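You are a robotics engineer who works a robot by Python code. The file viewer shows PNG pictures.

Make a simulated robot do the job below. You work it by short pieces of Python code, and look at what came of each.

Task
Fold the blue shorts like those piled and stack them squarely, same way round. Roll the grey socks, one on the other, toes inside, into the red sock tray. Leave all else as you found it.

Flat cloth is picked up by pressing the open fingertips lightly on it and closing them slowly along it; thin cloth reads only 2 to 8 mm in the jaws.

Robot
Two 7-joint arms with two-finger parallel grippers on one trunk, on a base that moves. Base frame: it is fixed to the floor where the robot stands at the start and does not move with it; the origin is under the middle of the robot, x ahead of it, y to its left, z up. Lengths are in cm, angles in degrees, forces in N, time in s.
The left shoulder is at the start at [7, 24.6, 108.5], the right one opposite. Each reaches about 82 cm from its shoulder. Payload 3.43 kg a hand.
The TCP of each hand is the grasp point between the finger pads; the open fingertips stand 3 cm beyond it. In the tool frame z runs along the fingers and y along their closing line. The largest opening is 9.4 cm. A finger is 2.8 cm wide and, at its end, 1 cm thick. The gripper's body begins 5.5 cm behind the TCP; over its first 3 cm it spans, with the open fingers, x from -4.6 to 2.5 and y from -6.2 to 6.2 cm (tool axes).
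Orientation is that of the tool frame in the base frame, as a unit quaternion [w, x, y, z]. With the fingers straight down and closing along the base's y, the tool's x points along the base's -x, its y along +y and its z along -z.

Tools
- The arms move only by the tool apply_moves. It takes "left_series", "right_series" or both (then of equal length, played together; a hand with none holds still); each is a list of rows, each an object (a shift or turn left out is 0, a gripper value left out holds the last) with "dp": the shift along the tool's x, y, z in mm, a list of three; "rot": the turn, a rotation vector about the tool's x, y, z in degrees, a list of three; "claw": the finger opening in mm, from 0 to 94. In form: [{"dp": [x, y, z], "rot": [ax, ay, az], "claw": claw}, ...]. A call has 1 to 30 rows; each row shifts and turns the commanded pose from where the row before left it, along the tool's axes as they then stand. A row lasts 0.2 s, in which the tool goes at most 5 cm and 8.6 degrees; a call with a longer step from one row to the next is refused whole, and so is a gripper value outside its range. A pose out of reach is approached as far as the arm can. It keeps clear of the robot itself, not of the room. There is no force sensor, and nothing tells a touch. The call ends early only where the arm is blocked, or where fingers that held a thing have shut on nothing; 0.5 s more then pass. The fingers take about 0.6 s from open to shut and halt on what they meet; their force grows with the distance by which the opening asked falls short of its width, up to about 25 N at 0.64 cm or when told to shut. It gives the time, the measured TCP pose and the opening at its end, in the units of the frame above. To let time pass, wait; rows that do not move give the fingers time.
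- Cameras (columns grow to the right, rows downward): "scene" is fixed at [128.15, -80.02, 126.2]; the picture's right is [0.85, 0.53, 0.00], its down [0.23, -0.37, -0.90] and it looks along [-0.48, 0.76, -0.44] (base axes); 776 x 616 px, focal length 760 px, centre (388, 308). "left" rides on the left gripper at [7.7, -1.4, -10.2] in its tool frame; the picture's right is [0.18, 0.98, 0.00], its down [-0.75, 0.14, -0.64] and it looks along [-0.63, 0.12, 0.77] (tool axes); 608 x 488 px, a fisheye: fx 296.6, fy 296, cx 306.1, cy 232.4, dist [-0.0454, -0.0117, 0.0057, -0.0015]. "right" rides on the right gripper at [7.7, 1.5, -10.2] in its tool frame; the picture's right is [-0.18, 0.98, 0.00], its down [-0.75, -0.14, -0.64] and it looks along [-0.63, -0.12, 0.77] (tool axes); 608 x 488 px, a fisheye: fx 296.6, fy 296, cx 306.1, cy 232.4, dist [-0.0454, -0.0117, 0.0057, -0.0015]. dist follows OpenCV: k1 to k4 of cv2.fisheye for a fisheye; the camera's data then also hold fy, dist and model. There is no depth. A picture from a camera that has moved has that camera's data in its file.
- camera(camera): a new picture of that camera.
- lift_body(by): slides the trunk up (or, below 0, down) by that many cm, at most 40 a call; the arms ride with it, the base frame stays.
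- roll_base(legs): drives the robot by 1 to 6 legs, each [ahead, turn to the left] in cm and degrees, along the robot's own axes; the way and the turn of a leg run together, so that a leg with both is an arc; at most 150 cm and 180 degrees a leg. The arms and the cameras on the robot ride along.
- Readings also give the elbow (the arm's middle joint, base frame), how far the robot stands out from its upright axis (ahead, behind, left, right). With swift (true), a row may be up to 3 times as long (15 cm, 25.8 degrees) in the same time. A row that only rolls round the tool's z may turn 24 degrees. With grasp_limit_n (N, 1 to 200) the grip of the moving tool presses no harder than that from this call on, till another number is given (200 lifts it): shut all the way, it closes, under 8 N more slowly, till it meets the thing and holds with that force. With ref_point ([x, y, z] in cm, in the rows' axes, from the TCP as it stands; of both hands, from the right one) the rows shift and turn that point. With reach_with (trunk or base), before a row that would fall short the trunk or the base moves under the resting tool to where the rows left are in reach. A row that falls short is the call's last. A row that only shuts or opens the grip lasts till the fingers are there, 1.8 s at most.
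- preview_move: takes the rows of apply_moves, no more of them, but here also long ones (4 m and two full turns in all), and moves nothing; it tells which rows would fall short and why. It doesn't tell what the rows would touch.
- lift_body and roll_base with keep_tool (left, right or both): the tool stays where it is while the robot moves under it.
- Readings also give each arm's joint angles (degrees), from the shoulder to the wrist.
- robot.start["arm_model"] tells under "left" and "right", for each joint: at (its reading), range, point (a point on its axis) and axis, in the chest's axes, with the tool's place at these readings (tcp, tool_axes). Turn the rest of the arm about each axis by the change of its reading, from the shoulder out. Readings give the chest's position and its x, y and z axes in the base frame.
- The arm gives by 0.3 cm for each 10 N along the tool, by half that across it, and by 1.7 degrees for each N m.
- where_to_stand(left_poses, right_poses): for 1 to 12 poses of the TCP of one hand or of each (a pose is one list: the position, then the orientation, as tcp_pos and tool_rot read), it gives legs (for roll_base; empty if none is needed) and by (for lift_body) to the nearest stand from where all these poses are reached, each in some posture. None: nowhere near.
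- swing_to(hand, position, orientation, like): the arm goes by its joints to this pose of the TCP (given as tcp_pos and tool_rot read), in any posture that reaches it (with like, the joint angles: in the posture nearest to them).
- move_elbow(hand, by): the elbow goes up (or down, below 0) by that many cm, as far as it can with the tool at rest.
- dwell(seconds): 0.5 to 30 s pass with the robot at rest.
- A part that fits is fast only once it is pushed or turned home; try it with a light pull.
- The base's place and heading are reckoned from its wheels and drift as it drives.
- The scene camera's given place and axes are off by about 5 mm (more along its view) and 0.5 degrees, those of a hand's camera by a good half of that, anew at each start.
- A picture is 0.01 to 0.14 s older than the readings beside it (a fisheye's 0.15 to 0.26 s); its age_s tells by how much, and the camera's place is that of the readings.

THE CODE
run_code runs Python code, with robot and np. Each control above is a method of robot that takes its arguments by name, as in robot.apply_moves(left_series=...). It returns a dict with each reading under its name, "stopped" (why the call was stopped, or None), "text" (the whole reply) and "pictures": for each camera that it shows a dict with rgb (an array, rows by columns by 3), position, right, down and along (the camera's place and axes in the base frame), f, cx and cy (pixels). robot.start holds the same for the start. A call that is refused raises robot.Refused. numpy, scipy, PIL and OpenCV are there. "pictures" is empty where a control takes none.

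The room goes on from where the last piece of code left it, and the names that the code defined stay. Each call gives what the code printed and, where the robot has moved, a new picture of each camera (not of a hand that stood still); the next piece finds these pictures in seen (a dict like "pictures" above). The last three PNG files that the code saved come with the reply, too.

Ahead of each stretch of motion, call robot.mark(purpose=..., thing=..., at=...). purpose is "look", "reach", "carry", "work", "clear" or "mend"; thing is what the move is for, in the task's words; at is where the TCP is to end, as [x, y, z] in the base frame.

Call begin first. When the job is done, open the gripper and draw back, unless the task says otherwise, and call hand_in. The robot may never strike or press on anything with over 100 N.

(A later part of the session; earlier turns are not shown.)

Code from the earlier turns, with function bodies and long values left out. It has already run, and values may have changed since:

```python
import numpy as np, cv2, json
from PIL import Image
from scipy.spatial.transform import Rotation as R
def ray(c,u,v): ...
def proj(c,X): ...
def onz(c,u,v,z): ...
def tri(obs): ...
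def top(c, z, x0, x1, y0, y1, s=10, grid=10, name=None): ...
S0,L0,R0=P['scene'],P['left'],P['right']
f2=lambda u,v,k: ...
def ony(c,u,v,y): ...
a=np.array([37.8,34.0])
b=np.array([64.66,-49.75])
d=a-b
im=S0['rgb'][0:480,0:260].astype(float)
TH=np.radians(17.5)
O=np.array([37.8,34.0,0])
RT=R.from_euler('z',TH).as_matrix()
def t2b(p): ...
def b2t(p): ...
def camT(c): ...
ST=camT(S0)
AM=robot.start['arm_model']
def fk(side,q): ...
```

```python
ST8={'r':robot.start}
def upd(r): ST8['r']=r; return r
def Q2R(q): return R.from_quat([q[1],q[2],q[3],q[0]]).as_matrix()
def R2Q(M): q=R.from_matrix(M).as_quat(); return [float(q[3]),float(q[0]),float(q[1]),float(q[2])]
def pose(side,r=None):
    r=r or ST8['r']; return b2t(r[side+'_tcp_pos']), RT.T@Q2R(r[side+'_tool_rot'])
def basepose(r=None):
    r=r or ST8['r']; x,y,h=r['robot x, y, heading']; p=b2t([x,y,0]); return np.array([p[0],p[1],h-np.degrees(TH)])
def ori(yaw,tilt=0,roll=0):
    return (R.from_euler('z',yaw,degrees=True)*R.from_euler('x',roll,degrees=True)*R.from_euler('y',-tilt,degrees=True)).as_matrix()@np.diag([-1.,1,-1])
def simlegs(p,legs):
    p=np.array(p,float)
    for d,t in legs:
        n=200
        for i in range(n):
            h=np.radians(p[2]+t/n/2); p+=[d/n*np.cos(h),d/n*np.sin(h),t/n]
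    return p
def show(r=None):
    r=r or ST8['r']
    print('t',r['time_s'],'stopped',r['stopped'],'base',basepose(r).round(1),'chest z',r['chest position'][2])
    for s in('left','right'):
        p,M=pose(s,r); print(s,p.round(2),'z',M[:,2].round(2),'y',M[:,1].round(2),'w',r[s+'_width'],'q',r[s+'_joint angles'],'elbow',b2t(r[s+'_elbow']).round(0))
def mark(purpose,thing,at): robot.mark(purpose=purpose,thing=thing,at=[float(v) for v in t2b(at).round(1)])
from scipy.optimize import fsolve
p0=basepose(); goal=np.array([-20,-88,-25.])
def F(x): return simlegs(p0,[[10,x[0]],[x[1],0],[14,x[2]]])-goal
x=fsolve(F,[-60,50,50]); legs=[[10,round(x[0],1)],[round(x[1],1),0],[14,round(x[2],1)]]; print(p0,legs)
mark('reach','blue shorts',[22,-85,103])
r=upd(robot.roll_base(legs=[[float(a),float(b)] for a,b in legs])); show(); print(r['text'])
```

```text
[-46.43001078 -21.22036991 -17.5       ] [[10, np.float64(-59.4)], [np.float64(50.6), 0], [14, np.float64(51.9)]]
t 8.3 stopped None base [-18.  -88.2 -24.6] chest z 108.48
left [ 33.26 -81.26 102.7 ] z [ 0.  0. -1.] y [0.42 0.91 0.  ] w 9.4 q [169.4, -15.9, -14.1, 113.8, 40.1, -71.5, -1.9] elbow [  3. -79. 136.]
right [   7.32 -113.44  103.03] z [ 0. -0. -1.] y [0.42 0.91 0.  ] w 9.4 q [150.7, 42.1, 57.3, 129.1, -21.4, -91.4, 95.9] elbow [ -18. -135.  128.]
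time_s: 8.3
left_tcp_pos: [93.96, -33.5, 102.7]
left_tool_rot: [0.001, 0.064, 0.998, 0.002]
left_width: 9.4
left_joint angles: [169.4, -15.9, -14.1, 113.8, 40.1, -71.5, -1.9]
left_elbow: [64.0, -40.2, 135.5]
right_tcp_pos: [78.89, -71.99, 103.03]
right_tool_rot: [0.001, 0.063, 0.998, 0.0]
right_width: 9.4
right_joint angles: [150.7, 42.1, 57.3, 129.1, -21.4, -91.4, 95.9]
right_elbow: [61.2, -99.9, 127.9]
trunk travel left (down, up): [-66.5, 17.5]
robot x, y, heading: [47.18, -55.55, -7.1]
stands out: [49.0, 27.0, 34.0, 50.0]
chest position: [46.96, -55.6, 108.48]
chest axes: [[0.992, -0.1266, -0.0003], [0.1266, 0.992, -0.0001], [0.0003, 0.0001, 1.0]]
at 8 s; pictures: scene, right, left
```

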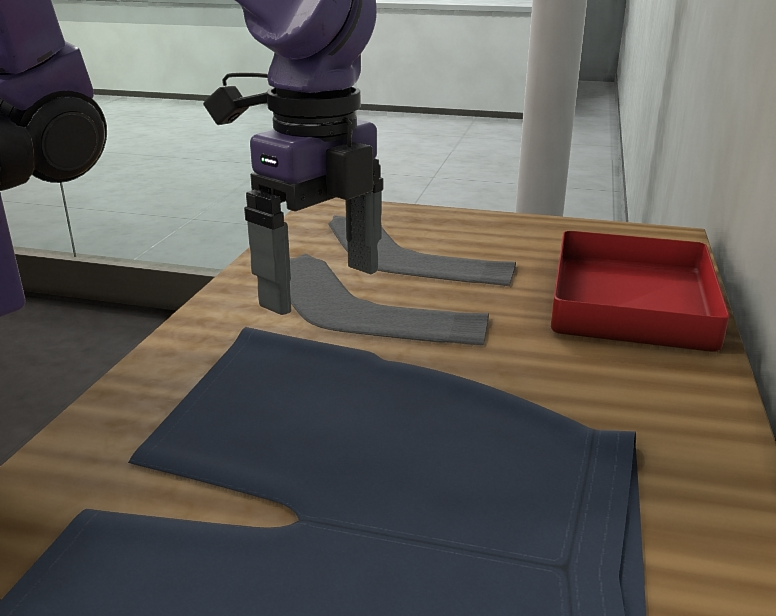

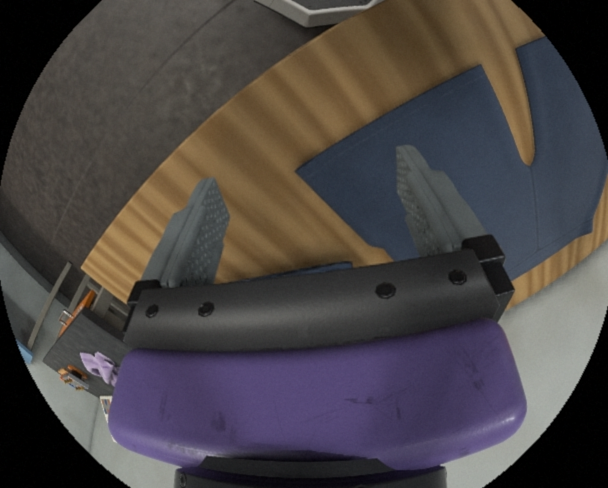

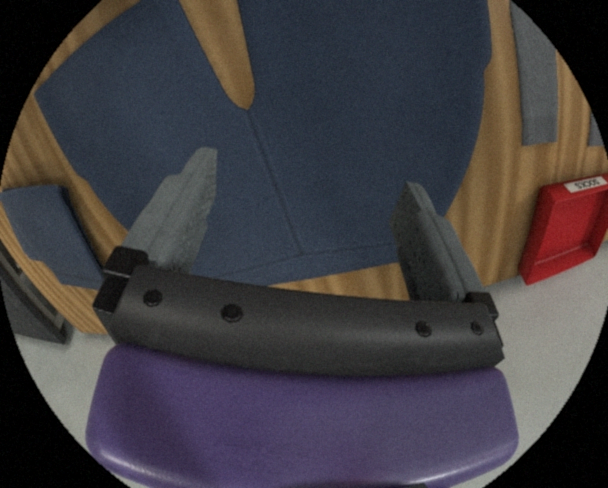

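```python
def snap(cam,n=1):
    ims=[]
    for i in range(n):
        c=robot.camera(camera=cam)['pictures'][cam]; ims.append(c['rgb'].astype(float))
    c=camT(c); c['rgb']=np.clip(np.mean(ims,0)+.5,0,255).astype(np.uint8); return c
def view(c,target,fov=40,n=900,name=None,gain=1.,up=(0,0,1)):
    p=np.array(c['position']); al=np.array(target,float)-p; al/=np.linalg.norm(al)
    ri=np.cross(al,up); ri/=np.linalg.norm(ri); dn=np.cross(al,ri); f=n/2/np.tan(np.radians(fov/2))
    h=int(n*.75); u,v=np.meshgrid(np.arange(n)-n/2,np.arange(h)-h/2)
    X=p+50*(al+u[...,None]/f*ri+v[...,None]/f*dn)
    uv=proj(c,X).astype(np.float32)
    im=cv2.remap(np.ascontiguousarray(c['rgb']),uv[...,0],uv[...,1],cv2.INTER_CUBIC)
    im=np.clip(im*float(gain),0,255).astype(np.uint8)
    if name: Image.fromarray(im).save(name)
    return dict(position=p,right=ri,down=dn,along=al,f=f,cx=n/2,cy=h/2,rgb=im)
L1=camT(seen['left']); R1=camT(seen['right'])
L1a=snap('left',4); print(np.abs(L1a['rgb'].astype(int)-L1['rgb']).mean()); L1=L1a
v=view(L1,[42,-137,82],55,1200,'v.png',1.8)
top(L1,80.7,0,80,-170,-20,8,name='tl.png');top(R1,80.7,-5,80,-180,-40,8,name='tr.png')
```

```text
2.727621917241875
at 8 s; pictures: v.png, tl.png, tr.png
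```

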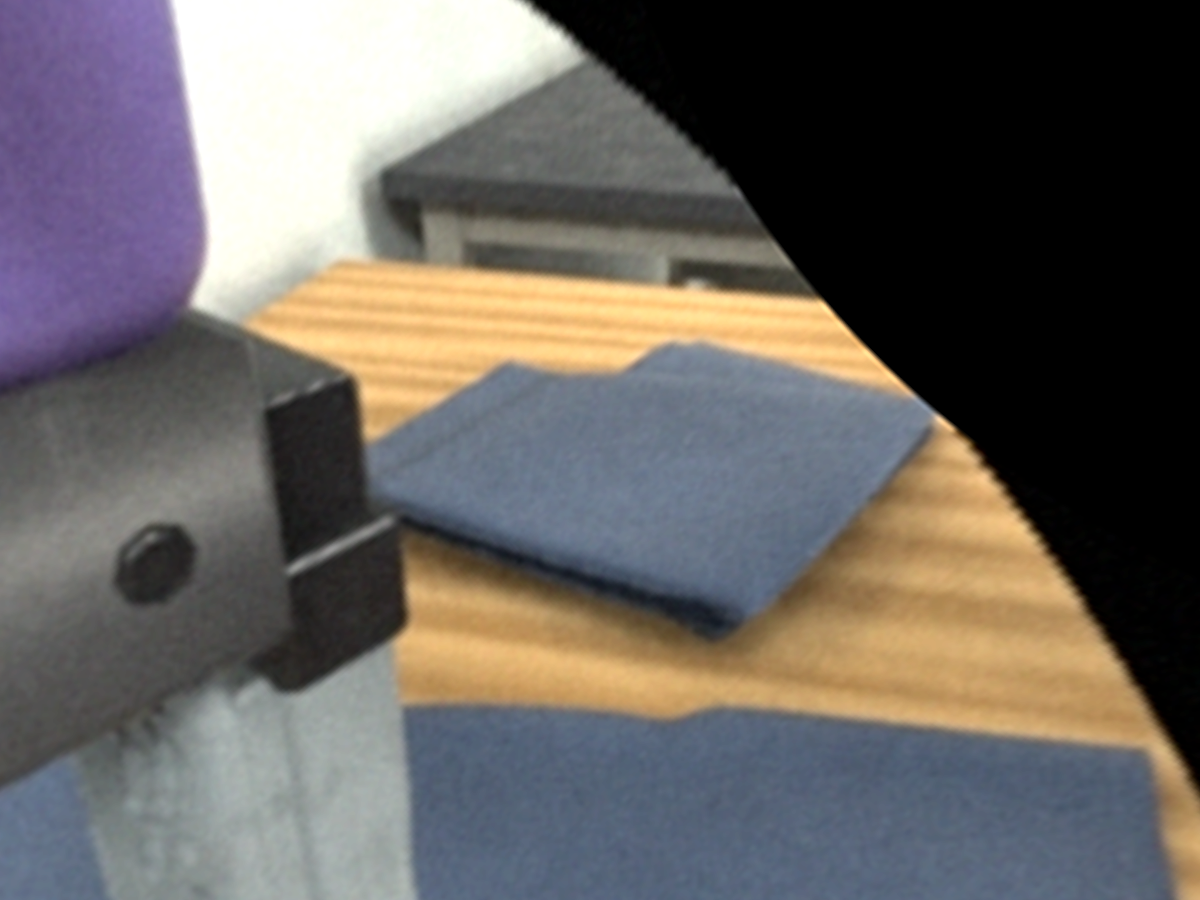

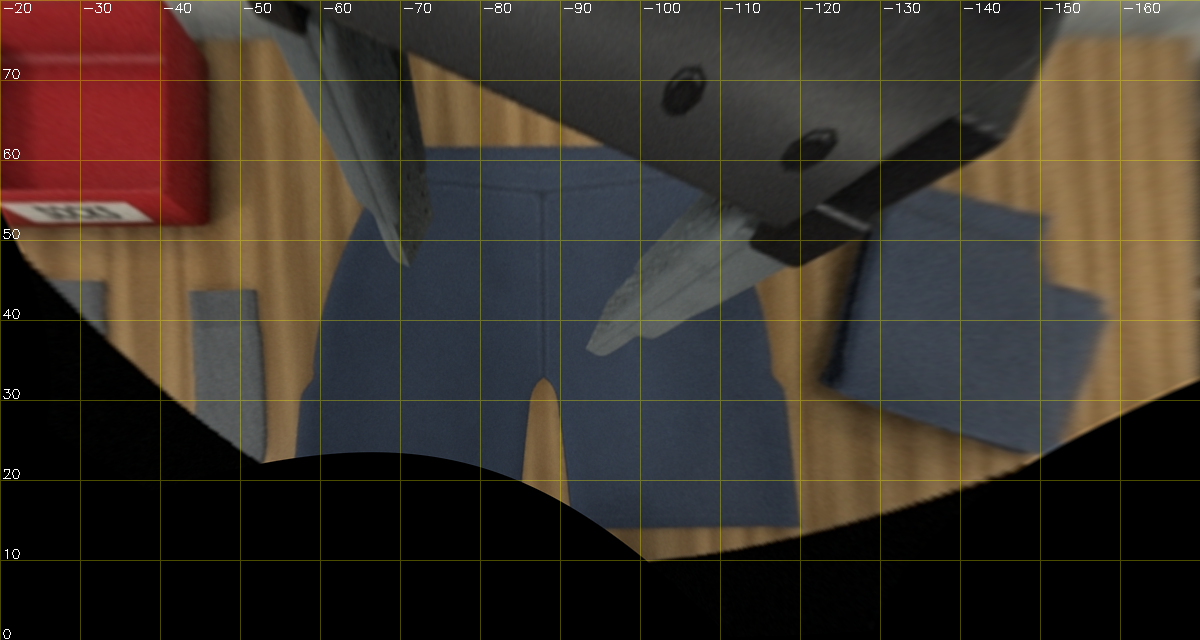

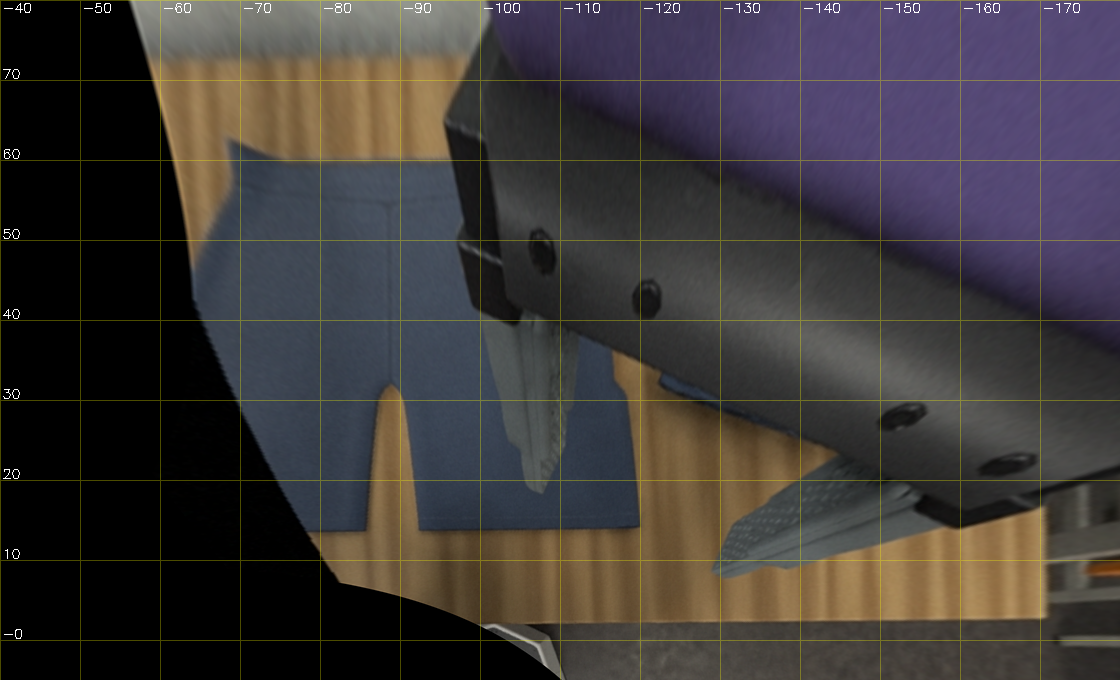

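```python
def snapf(cam,n=1):
    ims=[]
    for i in range(n):
        c=robot.camera(camera=cam)['pictures'][cam]; ims.append(c['rgb'].astype(np.float32))
    c=camT(c); c['rgb']=np.mean(ims,0).astype(np.float32); return c
L1f=snapf('left',30)
c=dict(L1f); c['rgb']=np.clip((L1f['rgb']-np.array([35,40,50]))*5,0,255).astype(np.float32)
v=view(c,[42,-137,82],42,1200,'v.png',1.)
c['rgb']=c['rgb'].astype(np.uint8)
top(c,82.5,15,70,-165,-110,18,grid=0,name='tl.png');
R1f=snapf('right',12)
v=view(R1f,[28,-134,82],42,1200,'v2.png',1.8)
```

```text
at 8 s; pictures: v.png, tl.png, v2.png
```

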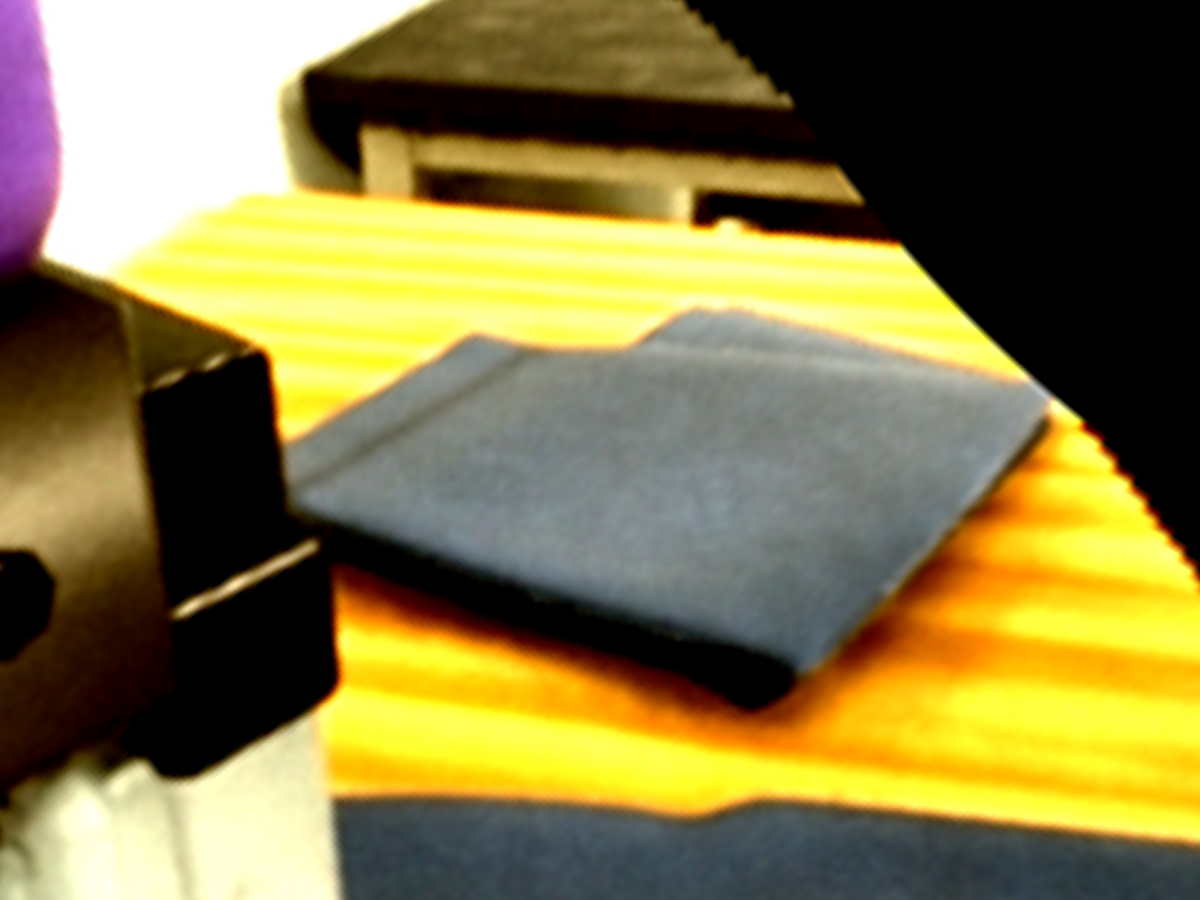

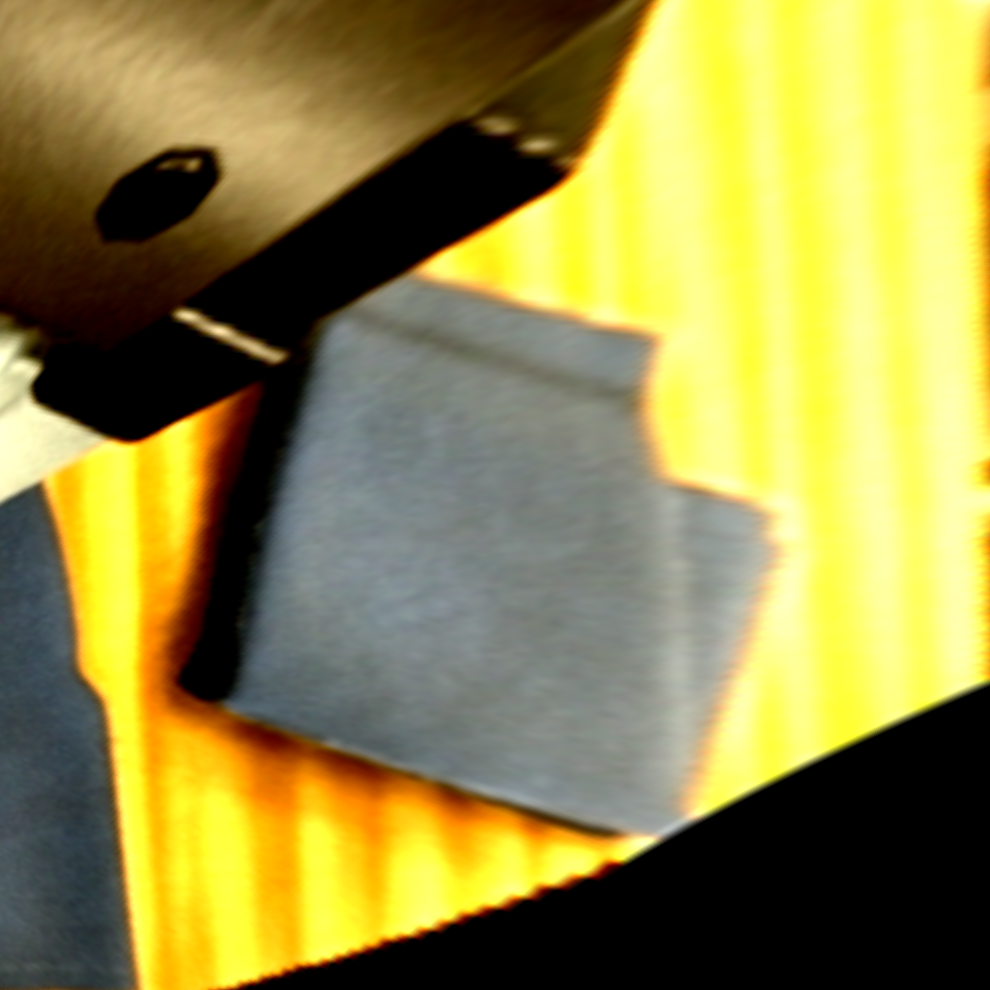

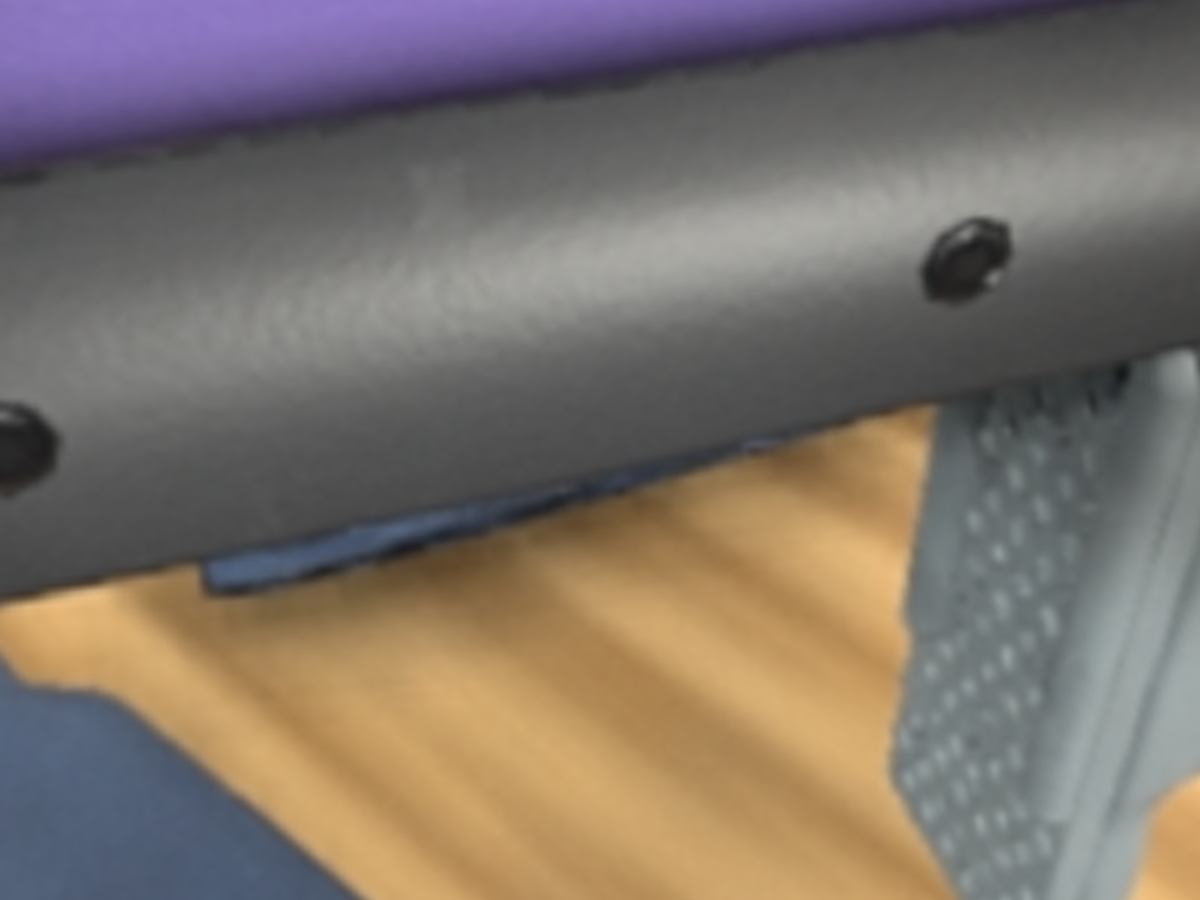

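```python
# column geometry from the first scene picture
for x in (-4,-2,0,2,4):
    o=[]
    for u,v in [(46,225),(8,240),(72,250)]:
        d=ray(S0,u,v); p=S0['position']; o.append((p+d*(x-p[0])/d[0]).round(1)[1:])
    print(x,o)
S1=snap('scene',4); Sref=S1
# finger tips in the scene picture against the told pose
pL,ML=pose('left')
im=cv2.resize(S1['rgb'][60:340,180:420],None,fx=4,fy=4,interpolation=cv2.INTER_CUBIC)
for sy in(-1,1):
    for dx in(-1.4,1.4):
        for dy in (4.7,5.7):
            uv=proj(S1,pL+ML@[dx,sy*dy,3]); cv2.circle(im,(int((uv[0]-180+.5)*4),int((uv[1]-60+.5)*4)),3,(255,0,0),-1)
Image.fromarray(im).save('s.png')
from scipy.spatial.transform import Slerp
def rows_from(p,M,traj):
    rows=[]
    for (q,N,w) in traj:
        row={'dp':[float(v) for v in (M.T@(q-p)*10).round(3)],'rot':[float(v) for v in np.degrees(R.from_matrix(M.T@N).as_rotvec()).round(3)]}
        if w is not None: row['claw']=float(round(w,1))
        rows.append(row); p,M=q,N
    return rows
def emul(B,dz=0):
    # maps a table-frame pose at an imagined stand B to the like pose at the present stand
    C=basepose(); Rz=R.from_euler('z',C[2]-B[2],degrees=True).as_matrix()
    return lambda p,M:(Rz@(np.array(p,float)-[B[0],B[1],dz])+[C[0],C[1],0],Rz@M)
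def prev(L=None,Rr=None,full=False):
    kw={}
    if L: kw['left_series']=rows_from(*pose('left'),L)
    if Rr: kw['right_series']=rows_from(*pose('right'),Rr)
    r=robot.preview_move(**kw); return r if full else r['text']
E=emul([-13,-104,35])
L=[(*E([17,-58,90],ori(0)),None),(*E([17,-58,83],ori(0)),None),(*E([17,-85,100],ori(0)),None)]
Rr=[(*E([52,-71,90],ori(20,30)),None),(*E([53,-70,83],ori(20,30)),None),(*E([53,-86,95],ori(10,30)),None)]
r=prev(L,Rr,True); print(r.keys()); print(r['text'])
```

```text
-4 [array([ 3.8, 75. ]), array([-4.5, 74.6]), array([ 8.4, 68.2])]
-2 [array([ 2.6, 75.8]), array([-5.6, 75.3]), array([ 7. , 69.1])]
0 [array([ 1.3, 76.6]), array([-6.8, 76.1]), array([ 5.7, 69.9])]
2 [array([ 0. , 77.3]), array([-7.9, 76.9]), array([ 4.4, 70.8])]
4 [array([-1.2, 78.1]), array([-9. , 77.7]), array([ 3. , 71.7])]
dict_keys(['stopped', 'text', 'every row is in reach', 'pictures'])
every row is in reach
at 8 s; pictures: scene, s.png
```

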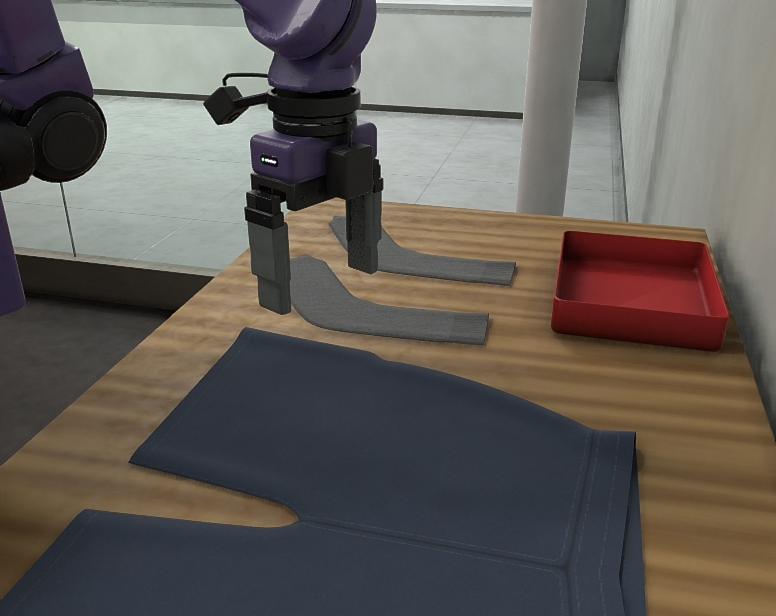

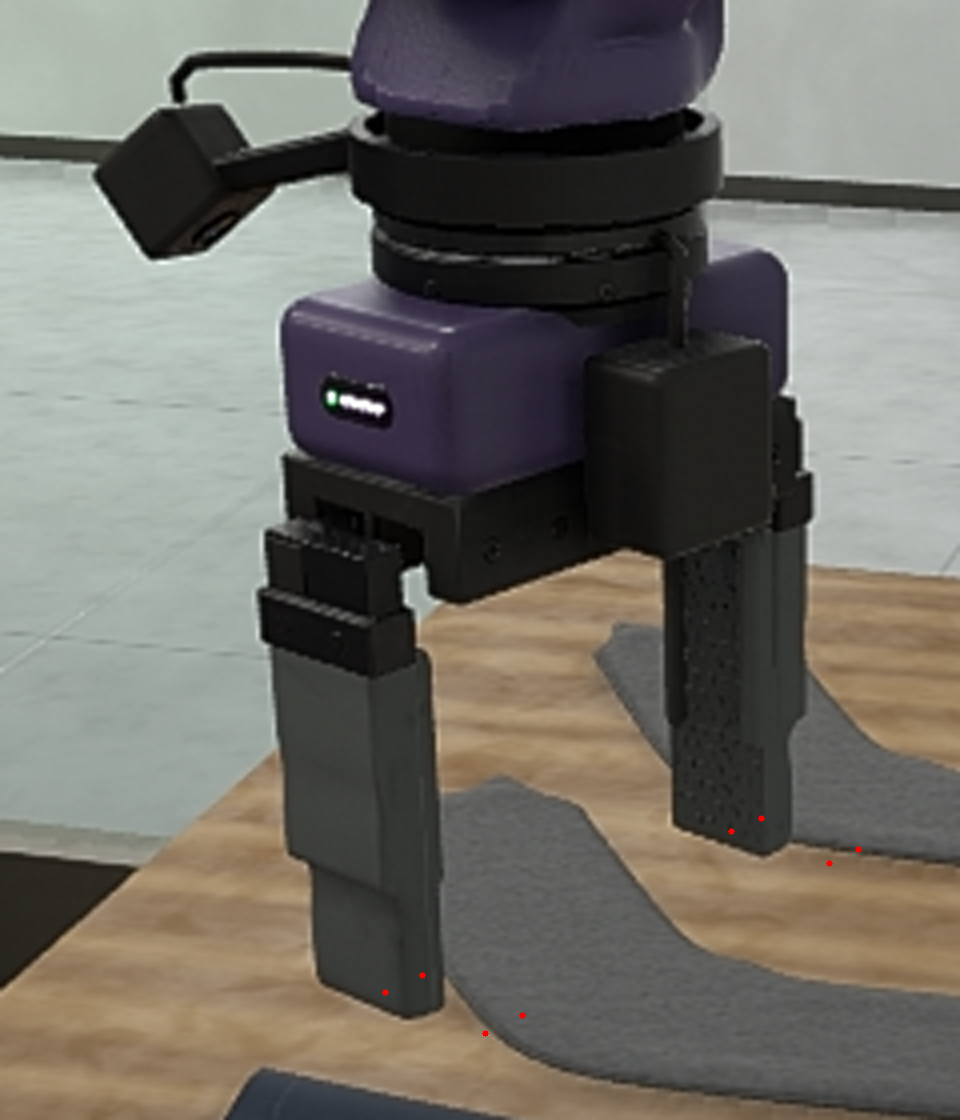

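```python
def foldpath(B,dz=0,yl=0,tl=(0,0),tr=(30,20),yr=(20,-5)):
    E=emul(B,dz); L=[];Rr=[]
    L.append((*E([17,-58,92],ori(yl,tl[0])),None)); Rr.append((*E([52,-71,92],ori(yr[0],tr[0])),None))
    for s in np.linspace(0,1,9):
        L.append((*E([17,-58-60*s,83+18*np.sin(np.pi*s)],ori(yl,tl[0]+(tl[1]-tl[0])*s)),None))
        Rr.append((*E([53.5,-70-37*s,83+12*np.sin(np.pi*s)],ori(yr[0]+(yr[1]-yr[0])*s,tr[0]+(tr[1]-tr[0])*s)),None))
    return L,Rr
for B in ([-10,-100,15],[-8,-100,10],[-12,-96,15],[-10,-104,25],[-8,-96,0]):
    for dz in (0,8):
        t=prev(*foldpath(B,dz)); print(B,dz,t[:700],'\n')
```

```text
[-10, -100, 15] 0 left hand would fall short: row 4, 5, 6, 7, 8, 9, 10 (row 4: joint 1 at its end (1 is at the shoulder); short by 8.0 cm and 0.0 degrees; no clear posture reaches the last pose from here; it does with the tool turned by [-14.0, 6.0, 0.0] degrees about the base axes; with reach_with the robot looks for a place from which the rows are in reach)
right hand would fall short: row 2, 3 (row 2: joint 2 at its end (1 is at the shoulder); short by 8.9 cm and 0.0 degrees; another posture of the arm reaches the last pose; with reach_with the robot looks for a place from which the rows are in reach) 

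[-10, -100, 15] 8 left hand would fall short: row 8, 10 (row 8: the arm would meet the robot's body; short by 1.0 cm and 0.0 degrees; no clear posture reaches the last pose from here; it does with the tool turned by [-14.0, 6.0, 0.0] degrees about the base axes; with reach_with the robot looks for a place from which the rows are in reach)
right hand would fall short: row 1, 2, 3 (row 1: joint 2 at its end (1 is at the shoulder); short by 0.9 cm and 1.0 degrees; another posture of the arm reaches the last pose; with reach_with the robot looks for a place from which the rows are in reach) 

[-8, -100, 10] 0 left hand would fall short: row 3, 4, 5, 6, 7, 8, 9, 10 (row 3: joint 4 at its end (1 is at the shoulder); short by 2.9 cm and 0.0 degrees; no clear posture reaches the last pose from here; it does with the tool turned by [-14.0, 4.0, 0.0] degrees about the base axes; with reach_with the robot looks for a place from which the rows are in reach)
right hand would fall short: row 1, 2, 3 (row 1: the arm would meet the robot's body; short by 3.3 cm and 2.0 degrees; another posture of the arm reaches the last pose; with reach_with the robot looks for a place from which the rows are in reach) 

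[-8, -100, 10] 8 left hand would fall short: row 4, 5, 6, 7, 8, 9, 10 (row 4: joint 4 at its end (1 is at the shoulder); short by 9.0 cm and 0.0 degrees; no clear posture reaches the last pose from here; it does with the base -10.0 cm ahead and 0.0 to the left; it does with the tool turned by [-14.0, 4.0, 0.0] degrees about the base axes; with reach_with the robot looks for a place from which the rows are in reach)
right hand would fall short: row 1, 2, 3 (row 1: the arm would meet the robot's body; short by 3.8 cm and 3.0 degrees; another posture of the arm reaches the last pose; with reach_with the robot looks for a place from which the rows are in reach) 

[-12, -96, 15] 0 left hand would fall short: row 9, 10 (row 9: the arm would meet the robot's body; short by 9.5 cm and 0.0 degrees; no clear posture reaches the last pose from here; it does with the tool turned by [-28.0, 11.0, 0.0] degrees about the base axes; with reach_with the robot looks for a place from which the rows are in reach)
right hand would fall short: row 2 (row 2: joint 2 at its end (1 is at the shoulder); short by 2.0 cm and 0.0 degrees; another posture of the arm reaches the last pose; with reach_with the robot looks for a place from which the rows are in reach) 

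[-12, -96, 15] 8 left hand would fall short: row 8, 10 (row 8: the arm would meet the robot's body; short by 4.8 cm and 0.0 degrees; no clear posture reaches the last pose from here; it does with the tool turned by [-28.0, 11.0, 0.0] degrees about the base axes; with reach_with the robot looks for a place from which the rows are in reach)
right hand would fall short: row 2, 3 (row 2: joint 2 at its end (1 is at the shoulder); short by 5.7 cm and 0.0 degrees; another posture of the arm reaches the last pose; with reach_with the robot looks for a place from which the rows are in reach) 

[-10, -104, 25] 0 left hand would fall short: row 9, 10 (row 9: the arm would meet the robot's body; short by 5.6 cm and 0.0 degrees; no clear posture reaches the last pose from here; it does with the tool turned by [-13.0, 8.0, 0.0] degrees about the base axes; with reach_with the robot looks for a place from which the rows are in reach)
right hand would fall short: row 2 (row 2: joint 2 at its end (1 is at the shoulder); short by 3.0 cm and 0.0 degrees; another posture of the arm reaches the last pose; with reach_with the robot looks for a place from which the rows are in reach) 

[-10, -104, 25] 8 left hand would fall short: row 8, 9, 10 (row 8: the arm would meet the robot's body; short by 2.9 cm and 0.0 degrees; no clear posture reaches the last pose from here; it does with the tool turned by [-13.0, 8.0, 0.0] degrees about the base axes; with reach_with the robot looks for a place from which the rows are in reach)
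right hand would fall short: row 2, 3 (row 2: joint 2 at its end (1 is at the shoulder); short by 6.6 cm and 0.0 degrees; another posture of the arm reaches the last pose; with reach_with the robot looks for a place from which the rows are in reach) 

[-8, -96, 0] 0 left hand would fall short: row 1, 2, 3, 4, 5, 6, 7, 8, 9, 10 (row 1: the arm would meet the robot's body; short by 22.3 cm and 0.0 degrees; no clear posture reaches the last pose from here; it does with the tool turned by [-15.0, 2.0, 0.0] degrees about the base axes; with reach_with the robot looks for a place from which the rows are in reach)
right hand would fall short: row 1, 2, 3, 4 (row 1: joint 2 at its end (1 is at the shoulder); short by 4.8 cm and 4.0 degrees; another posture of the arm reaches the last pose; with reach_with the robot looks for a place from which the rows are in reach) 

[-8, -96, 0] 8 left hand would fall short: row 1, 2, 3, 4, 5, 6, 7, 8, 9, 10 (row 1: joint 4 at its end (1 is at the shoulder); short by 6.7 cm and 0.0 degrees; no clear posture reaches the last pose from here; it does with the tool turned by [-15.0, 2.0, 0.0] degrees about the base axes; with reach_with the robot looks for a place from which the rows are in reach)
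right hand would fall short: row 1, 2, 3, 4 (row 1: the arm would meet the robot's body; short by 7.4 cm and 6.0 degrees; another posture of the arm reaches the last pose; with reach_with the robot looks for a place from which the rows are in reach)
at 8 s; pictures: scene
```

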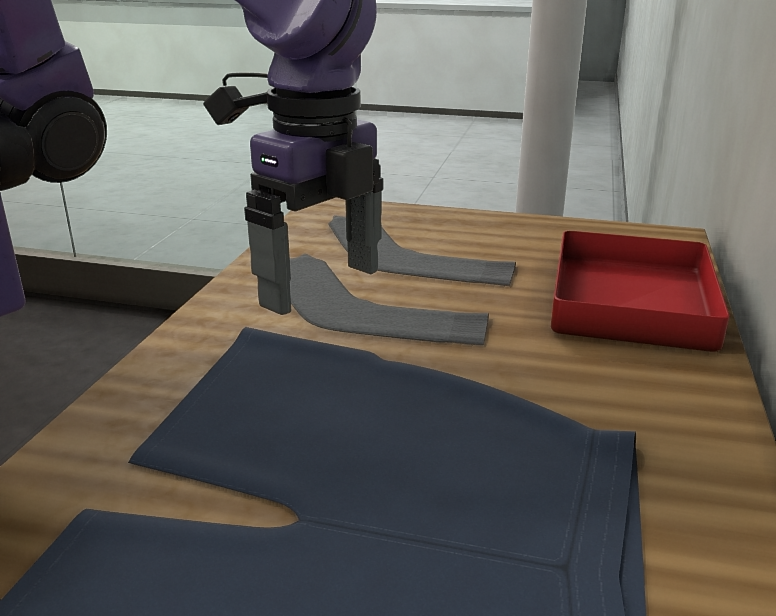

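```python
def foldpath2(B,dz=0,turn=-27,tr=(30,20),yr=(25,5),yl=10):
    E=emul(B,dz); L=[];Rr=[]
    L.append((*E([17,-58,92],ori(0)),None)); Rr.append((*E([50,-73,92],ori(yr[0],tr[0])),None))
    for s in np.linspace(0,1,7):
        th=s*np.pi*0.62
        L.append((*E([17+2*s,-88.4+30.4*np.cos(th),83+20*np.sin(th)-6*s**3],ori(25*s,0)),None))
        Rr.append((*E([52.5,-88.4+19*np.cos(np.pi*s),82.7+13*np.sin(np.pi*s)],ori(yr[0]+(yr[1]-yr[0])*s,tr[0]+(tr[1]-tr[0])*s)),None))
    L.append(L[-1]); Rr.append((*E([45,-116,97],ori(10,15)),None))
    E=emul([B[0],B[1],B[2]+turn],dz)
    L.append((*E([17,-118.8,84],ori(0)),None)); Rr.append(Rr[-1])
    return L,Rr
import re
for B in ([-13,-104,35],[-14,-106,35],[-14,-108,42],[-16,-104,35],[-16,-108,42],[-12,-110,42]):
    for dz in (0,6):
        t=prev(*foldpath2(B,dz,turn=-28)); print(B,dz,re.sub(r'; (no clear|another|it does|with reach).*','',t),'\n')
```

```text
[-13, -104, 35] 0 left hand would fall short: row 8 (row 8: the arm would meet the robot's body; short by 1.1 cm and 0.0 degrees; the last pose is in reach with the trunk moved by 10.0 cm 

[-13, -104, 35] 6 left hand would fall short: row 8 (row 8: the arm would meet the robot's body; short by 5.7 cm and 2.0 degrees; the last pose is in reach with the trunk moved by 5.0 cm 

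[-14, -106, 35] 0 left hand would fall short: row 8 (row 8: the arm would meet the robot's body; short by 0.4 cm and 0.0 degrees; the last pose is in reach with the trunk moved by 10.0 cm 

[-14, -106, 35] 6 left hand would fall short: row 8 (row 8: the arm would meet the robot's body; short by 5.5 cm and 2.0 degrees; the last pose is in reach with the trunk moved by 5.0 cm
right hand would fall short: row 2 (row 2: the arm is stretched; short by 2.0 cm and 0.0 degrees 

[-14, -108, 42] 0 left hand would fall short: row 8 (row 8: the arm would meet the robot's body; short by 2.9 cm and 1.0 degrees; the last pose is in reach with the trunk moved by 10.0 cm 

[-14, -108, 42] 6 left hand would fall short: row 8 (row 8: the arm would meet the robot's body; short by 7.8 cm and 3.0 degrees 

[-16, -104, 35] 0 left hand would fall short: row 8 (row 8: the arm would meet the robot's body; short by 3.4 cm and 1.0 degrees; the last pose is in reach with the trunk moved by 10.0 cm 

[-16, -104, 35] 6 left hand would fall short: row 8 (row 8: the arm would meet the robot's body; short by 8.6 cm and 4.0 degrees; the last pose is in reach with the trunk moved by 5.0 cm
right hand would fall short: row 2 (row 2: the arm is stretched; short by 1.6 cm and 0.0 degrees 

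[-16, -108, 42] 0 left hand would fall short: row 8 (row 8: the arm would meet the robot's body; short by 5.3 cm and 2.0 degrees; the last pose is in reach with the trunk moved by 10.0 cm 

[-16, -108, 42] 6 left hand would fall short: row 8 (row 8: the arm would meet the robot's body; short by 10.1 cm and 4.0 degrees; the last pose is in reach with the trunk moved by 5.0 cm
right hand would fall short: row 2 (row 2: the arm is stretched; short by 1.6 cm and 0.0 degrees 

[-12, -110, 42] 0 left hand would fall short: row 10 (row 10: the arm would meet the robot's body; short by 11.4 cm and 3.0 degrees; the last pose is in reach with the trunk moved by 5.0 cm 

[-12, -110, 42] 6 left hand would fall short: row 8 (row 8: the arm would meet the robot's body; short by 4.5 cm and 1.0 degrees
right hand would fall short: row 2 (row 2: the arm is stretched; short by 0.3 cm and 0.0 degrees
at 8 s; pictures: scene
```

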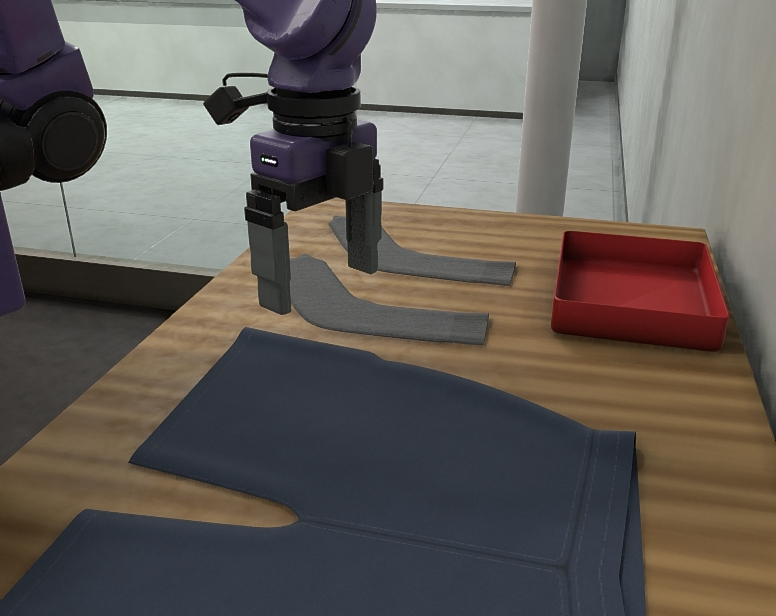

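```python
p0=basepose()
def F(x): return simlegs(p0,[[3,x[0]],[x[1],0]])[:2]-np.array([-15.6,-105.0])
x=fsolve(F,[-55,14]); legs=[[3.,round(float(x[0]),1)],[round(float(x[1]),1),0.]]; print(legs, simlegs(p0,legs))
mark('reach','blue shorts',[17,-58,103])
r=upd(robot.roll_base(legs=legs)); show()
L2=snapf('left',8); R2=snapf('right',8)
c=dict(L2); c['rgb']=np.clip(c['rgb']*1.6,0,255).astype(np.uint8)
top(c,82.5,10,75,-175,-105,15,name='tl.png')
view(R2,[35,-137,82],45,1200,'v2.png',1.8);
```

```text
[[3.0, -62.3], [14.4, 0.0]] [ -15.59714318 -104.96430577  -86.9       ]
t 13.1 stopped None base [ -15.2 -105.   -84.7] chest z 108.48
left [  16.39 -146.19  102.74] z [ 0. -0. -1.] y [1.   0.09 0.  ] w 9.4 q [169.4, -15.8, -14.0, 113.9, 40.0, -71.4, -1.9] elbow [   3. -118.  136.]
right [ -24.43 -139.75  103.07] z [ 0. -0. -1.] y [1.   0.09 0.  ] w 9.4 q [150.8, 42.0, 57.2, 129.1, -21.4, -91.3, 95.8] elbow [ -56. -129.  128.]
at 13 s; pictures: scene, right, left, tl.png, v2.png
```

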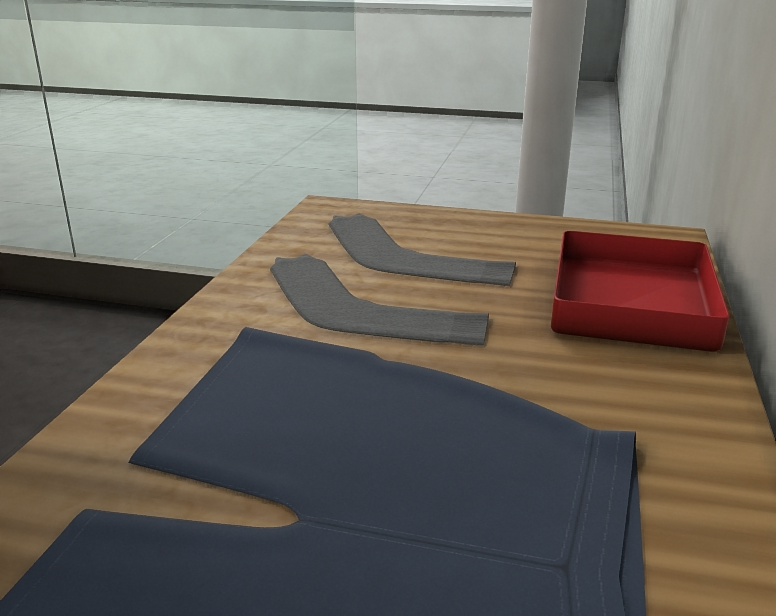

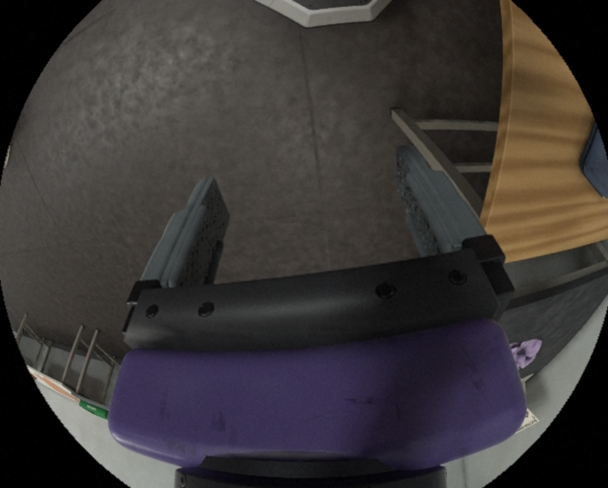

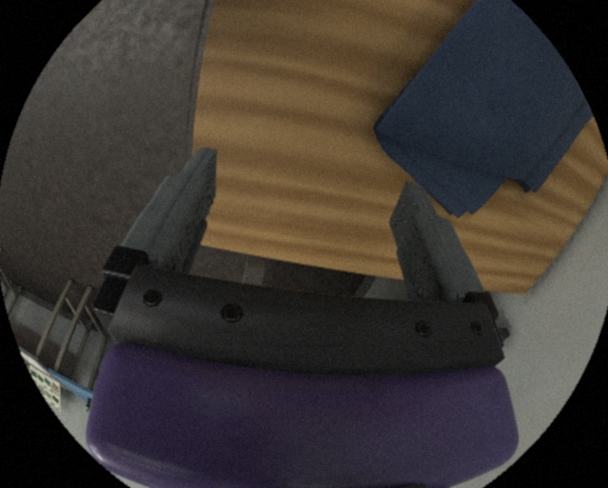

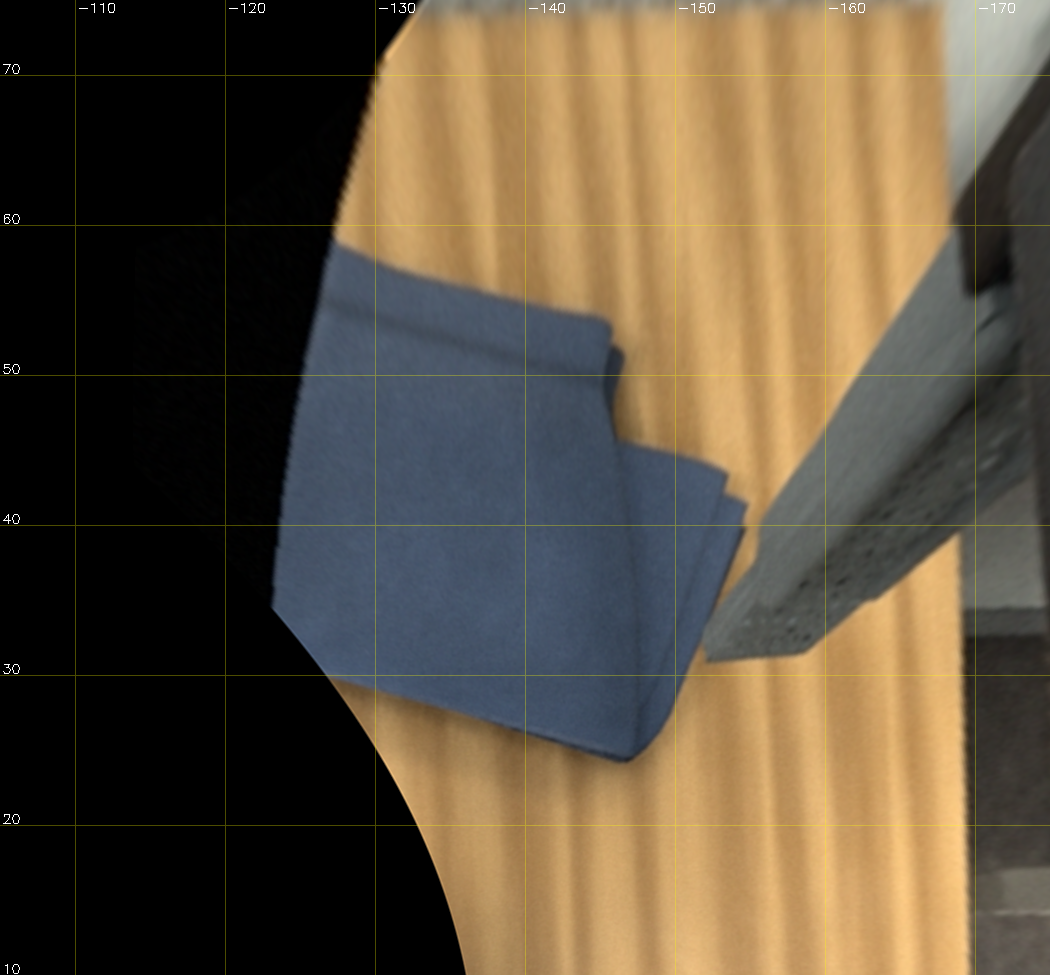

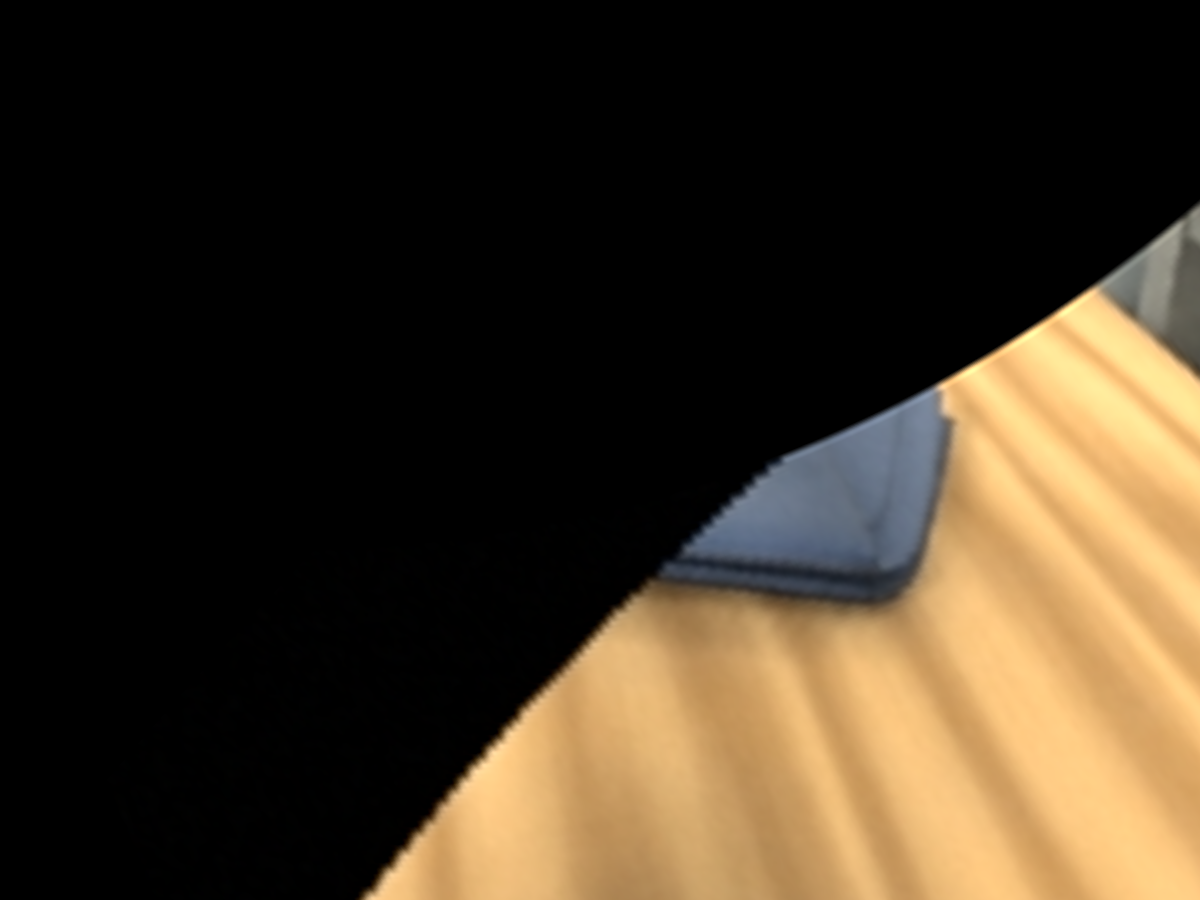

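```python
L2=snapf('left',24)
c=dict(L2); c['rgb']=np.clip((L2['rgb']-np.array([15,22,32]))*4.5,0,255).astype(np.uint8)
v2=view(c,[38,-140,82],60,1300,'v.png')
c=dict(L1f); c['rgb']=np.clip((L1f['rgb']-np.array([15,22,32]))*2.8,0,255).astype(np.uint8)
v1=view(c,[42,-137,82],42,1200,'v2.png')
```

```text
at 13 s; pictures: v.png, v2.png
```

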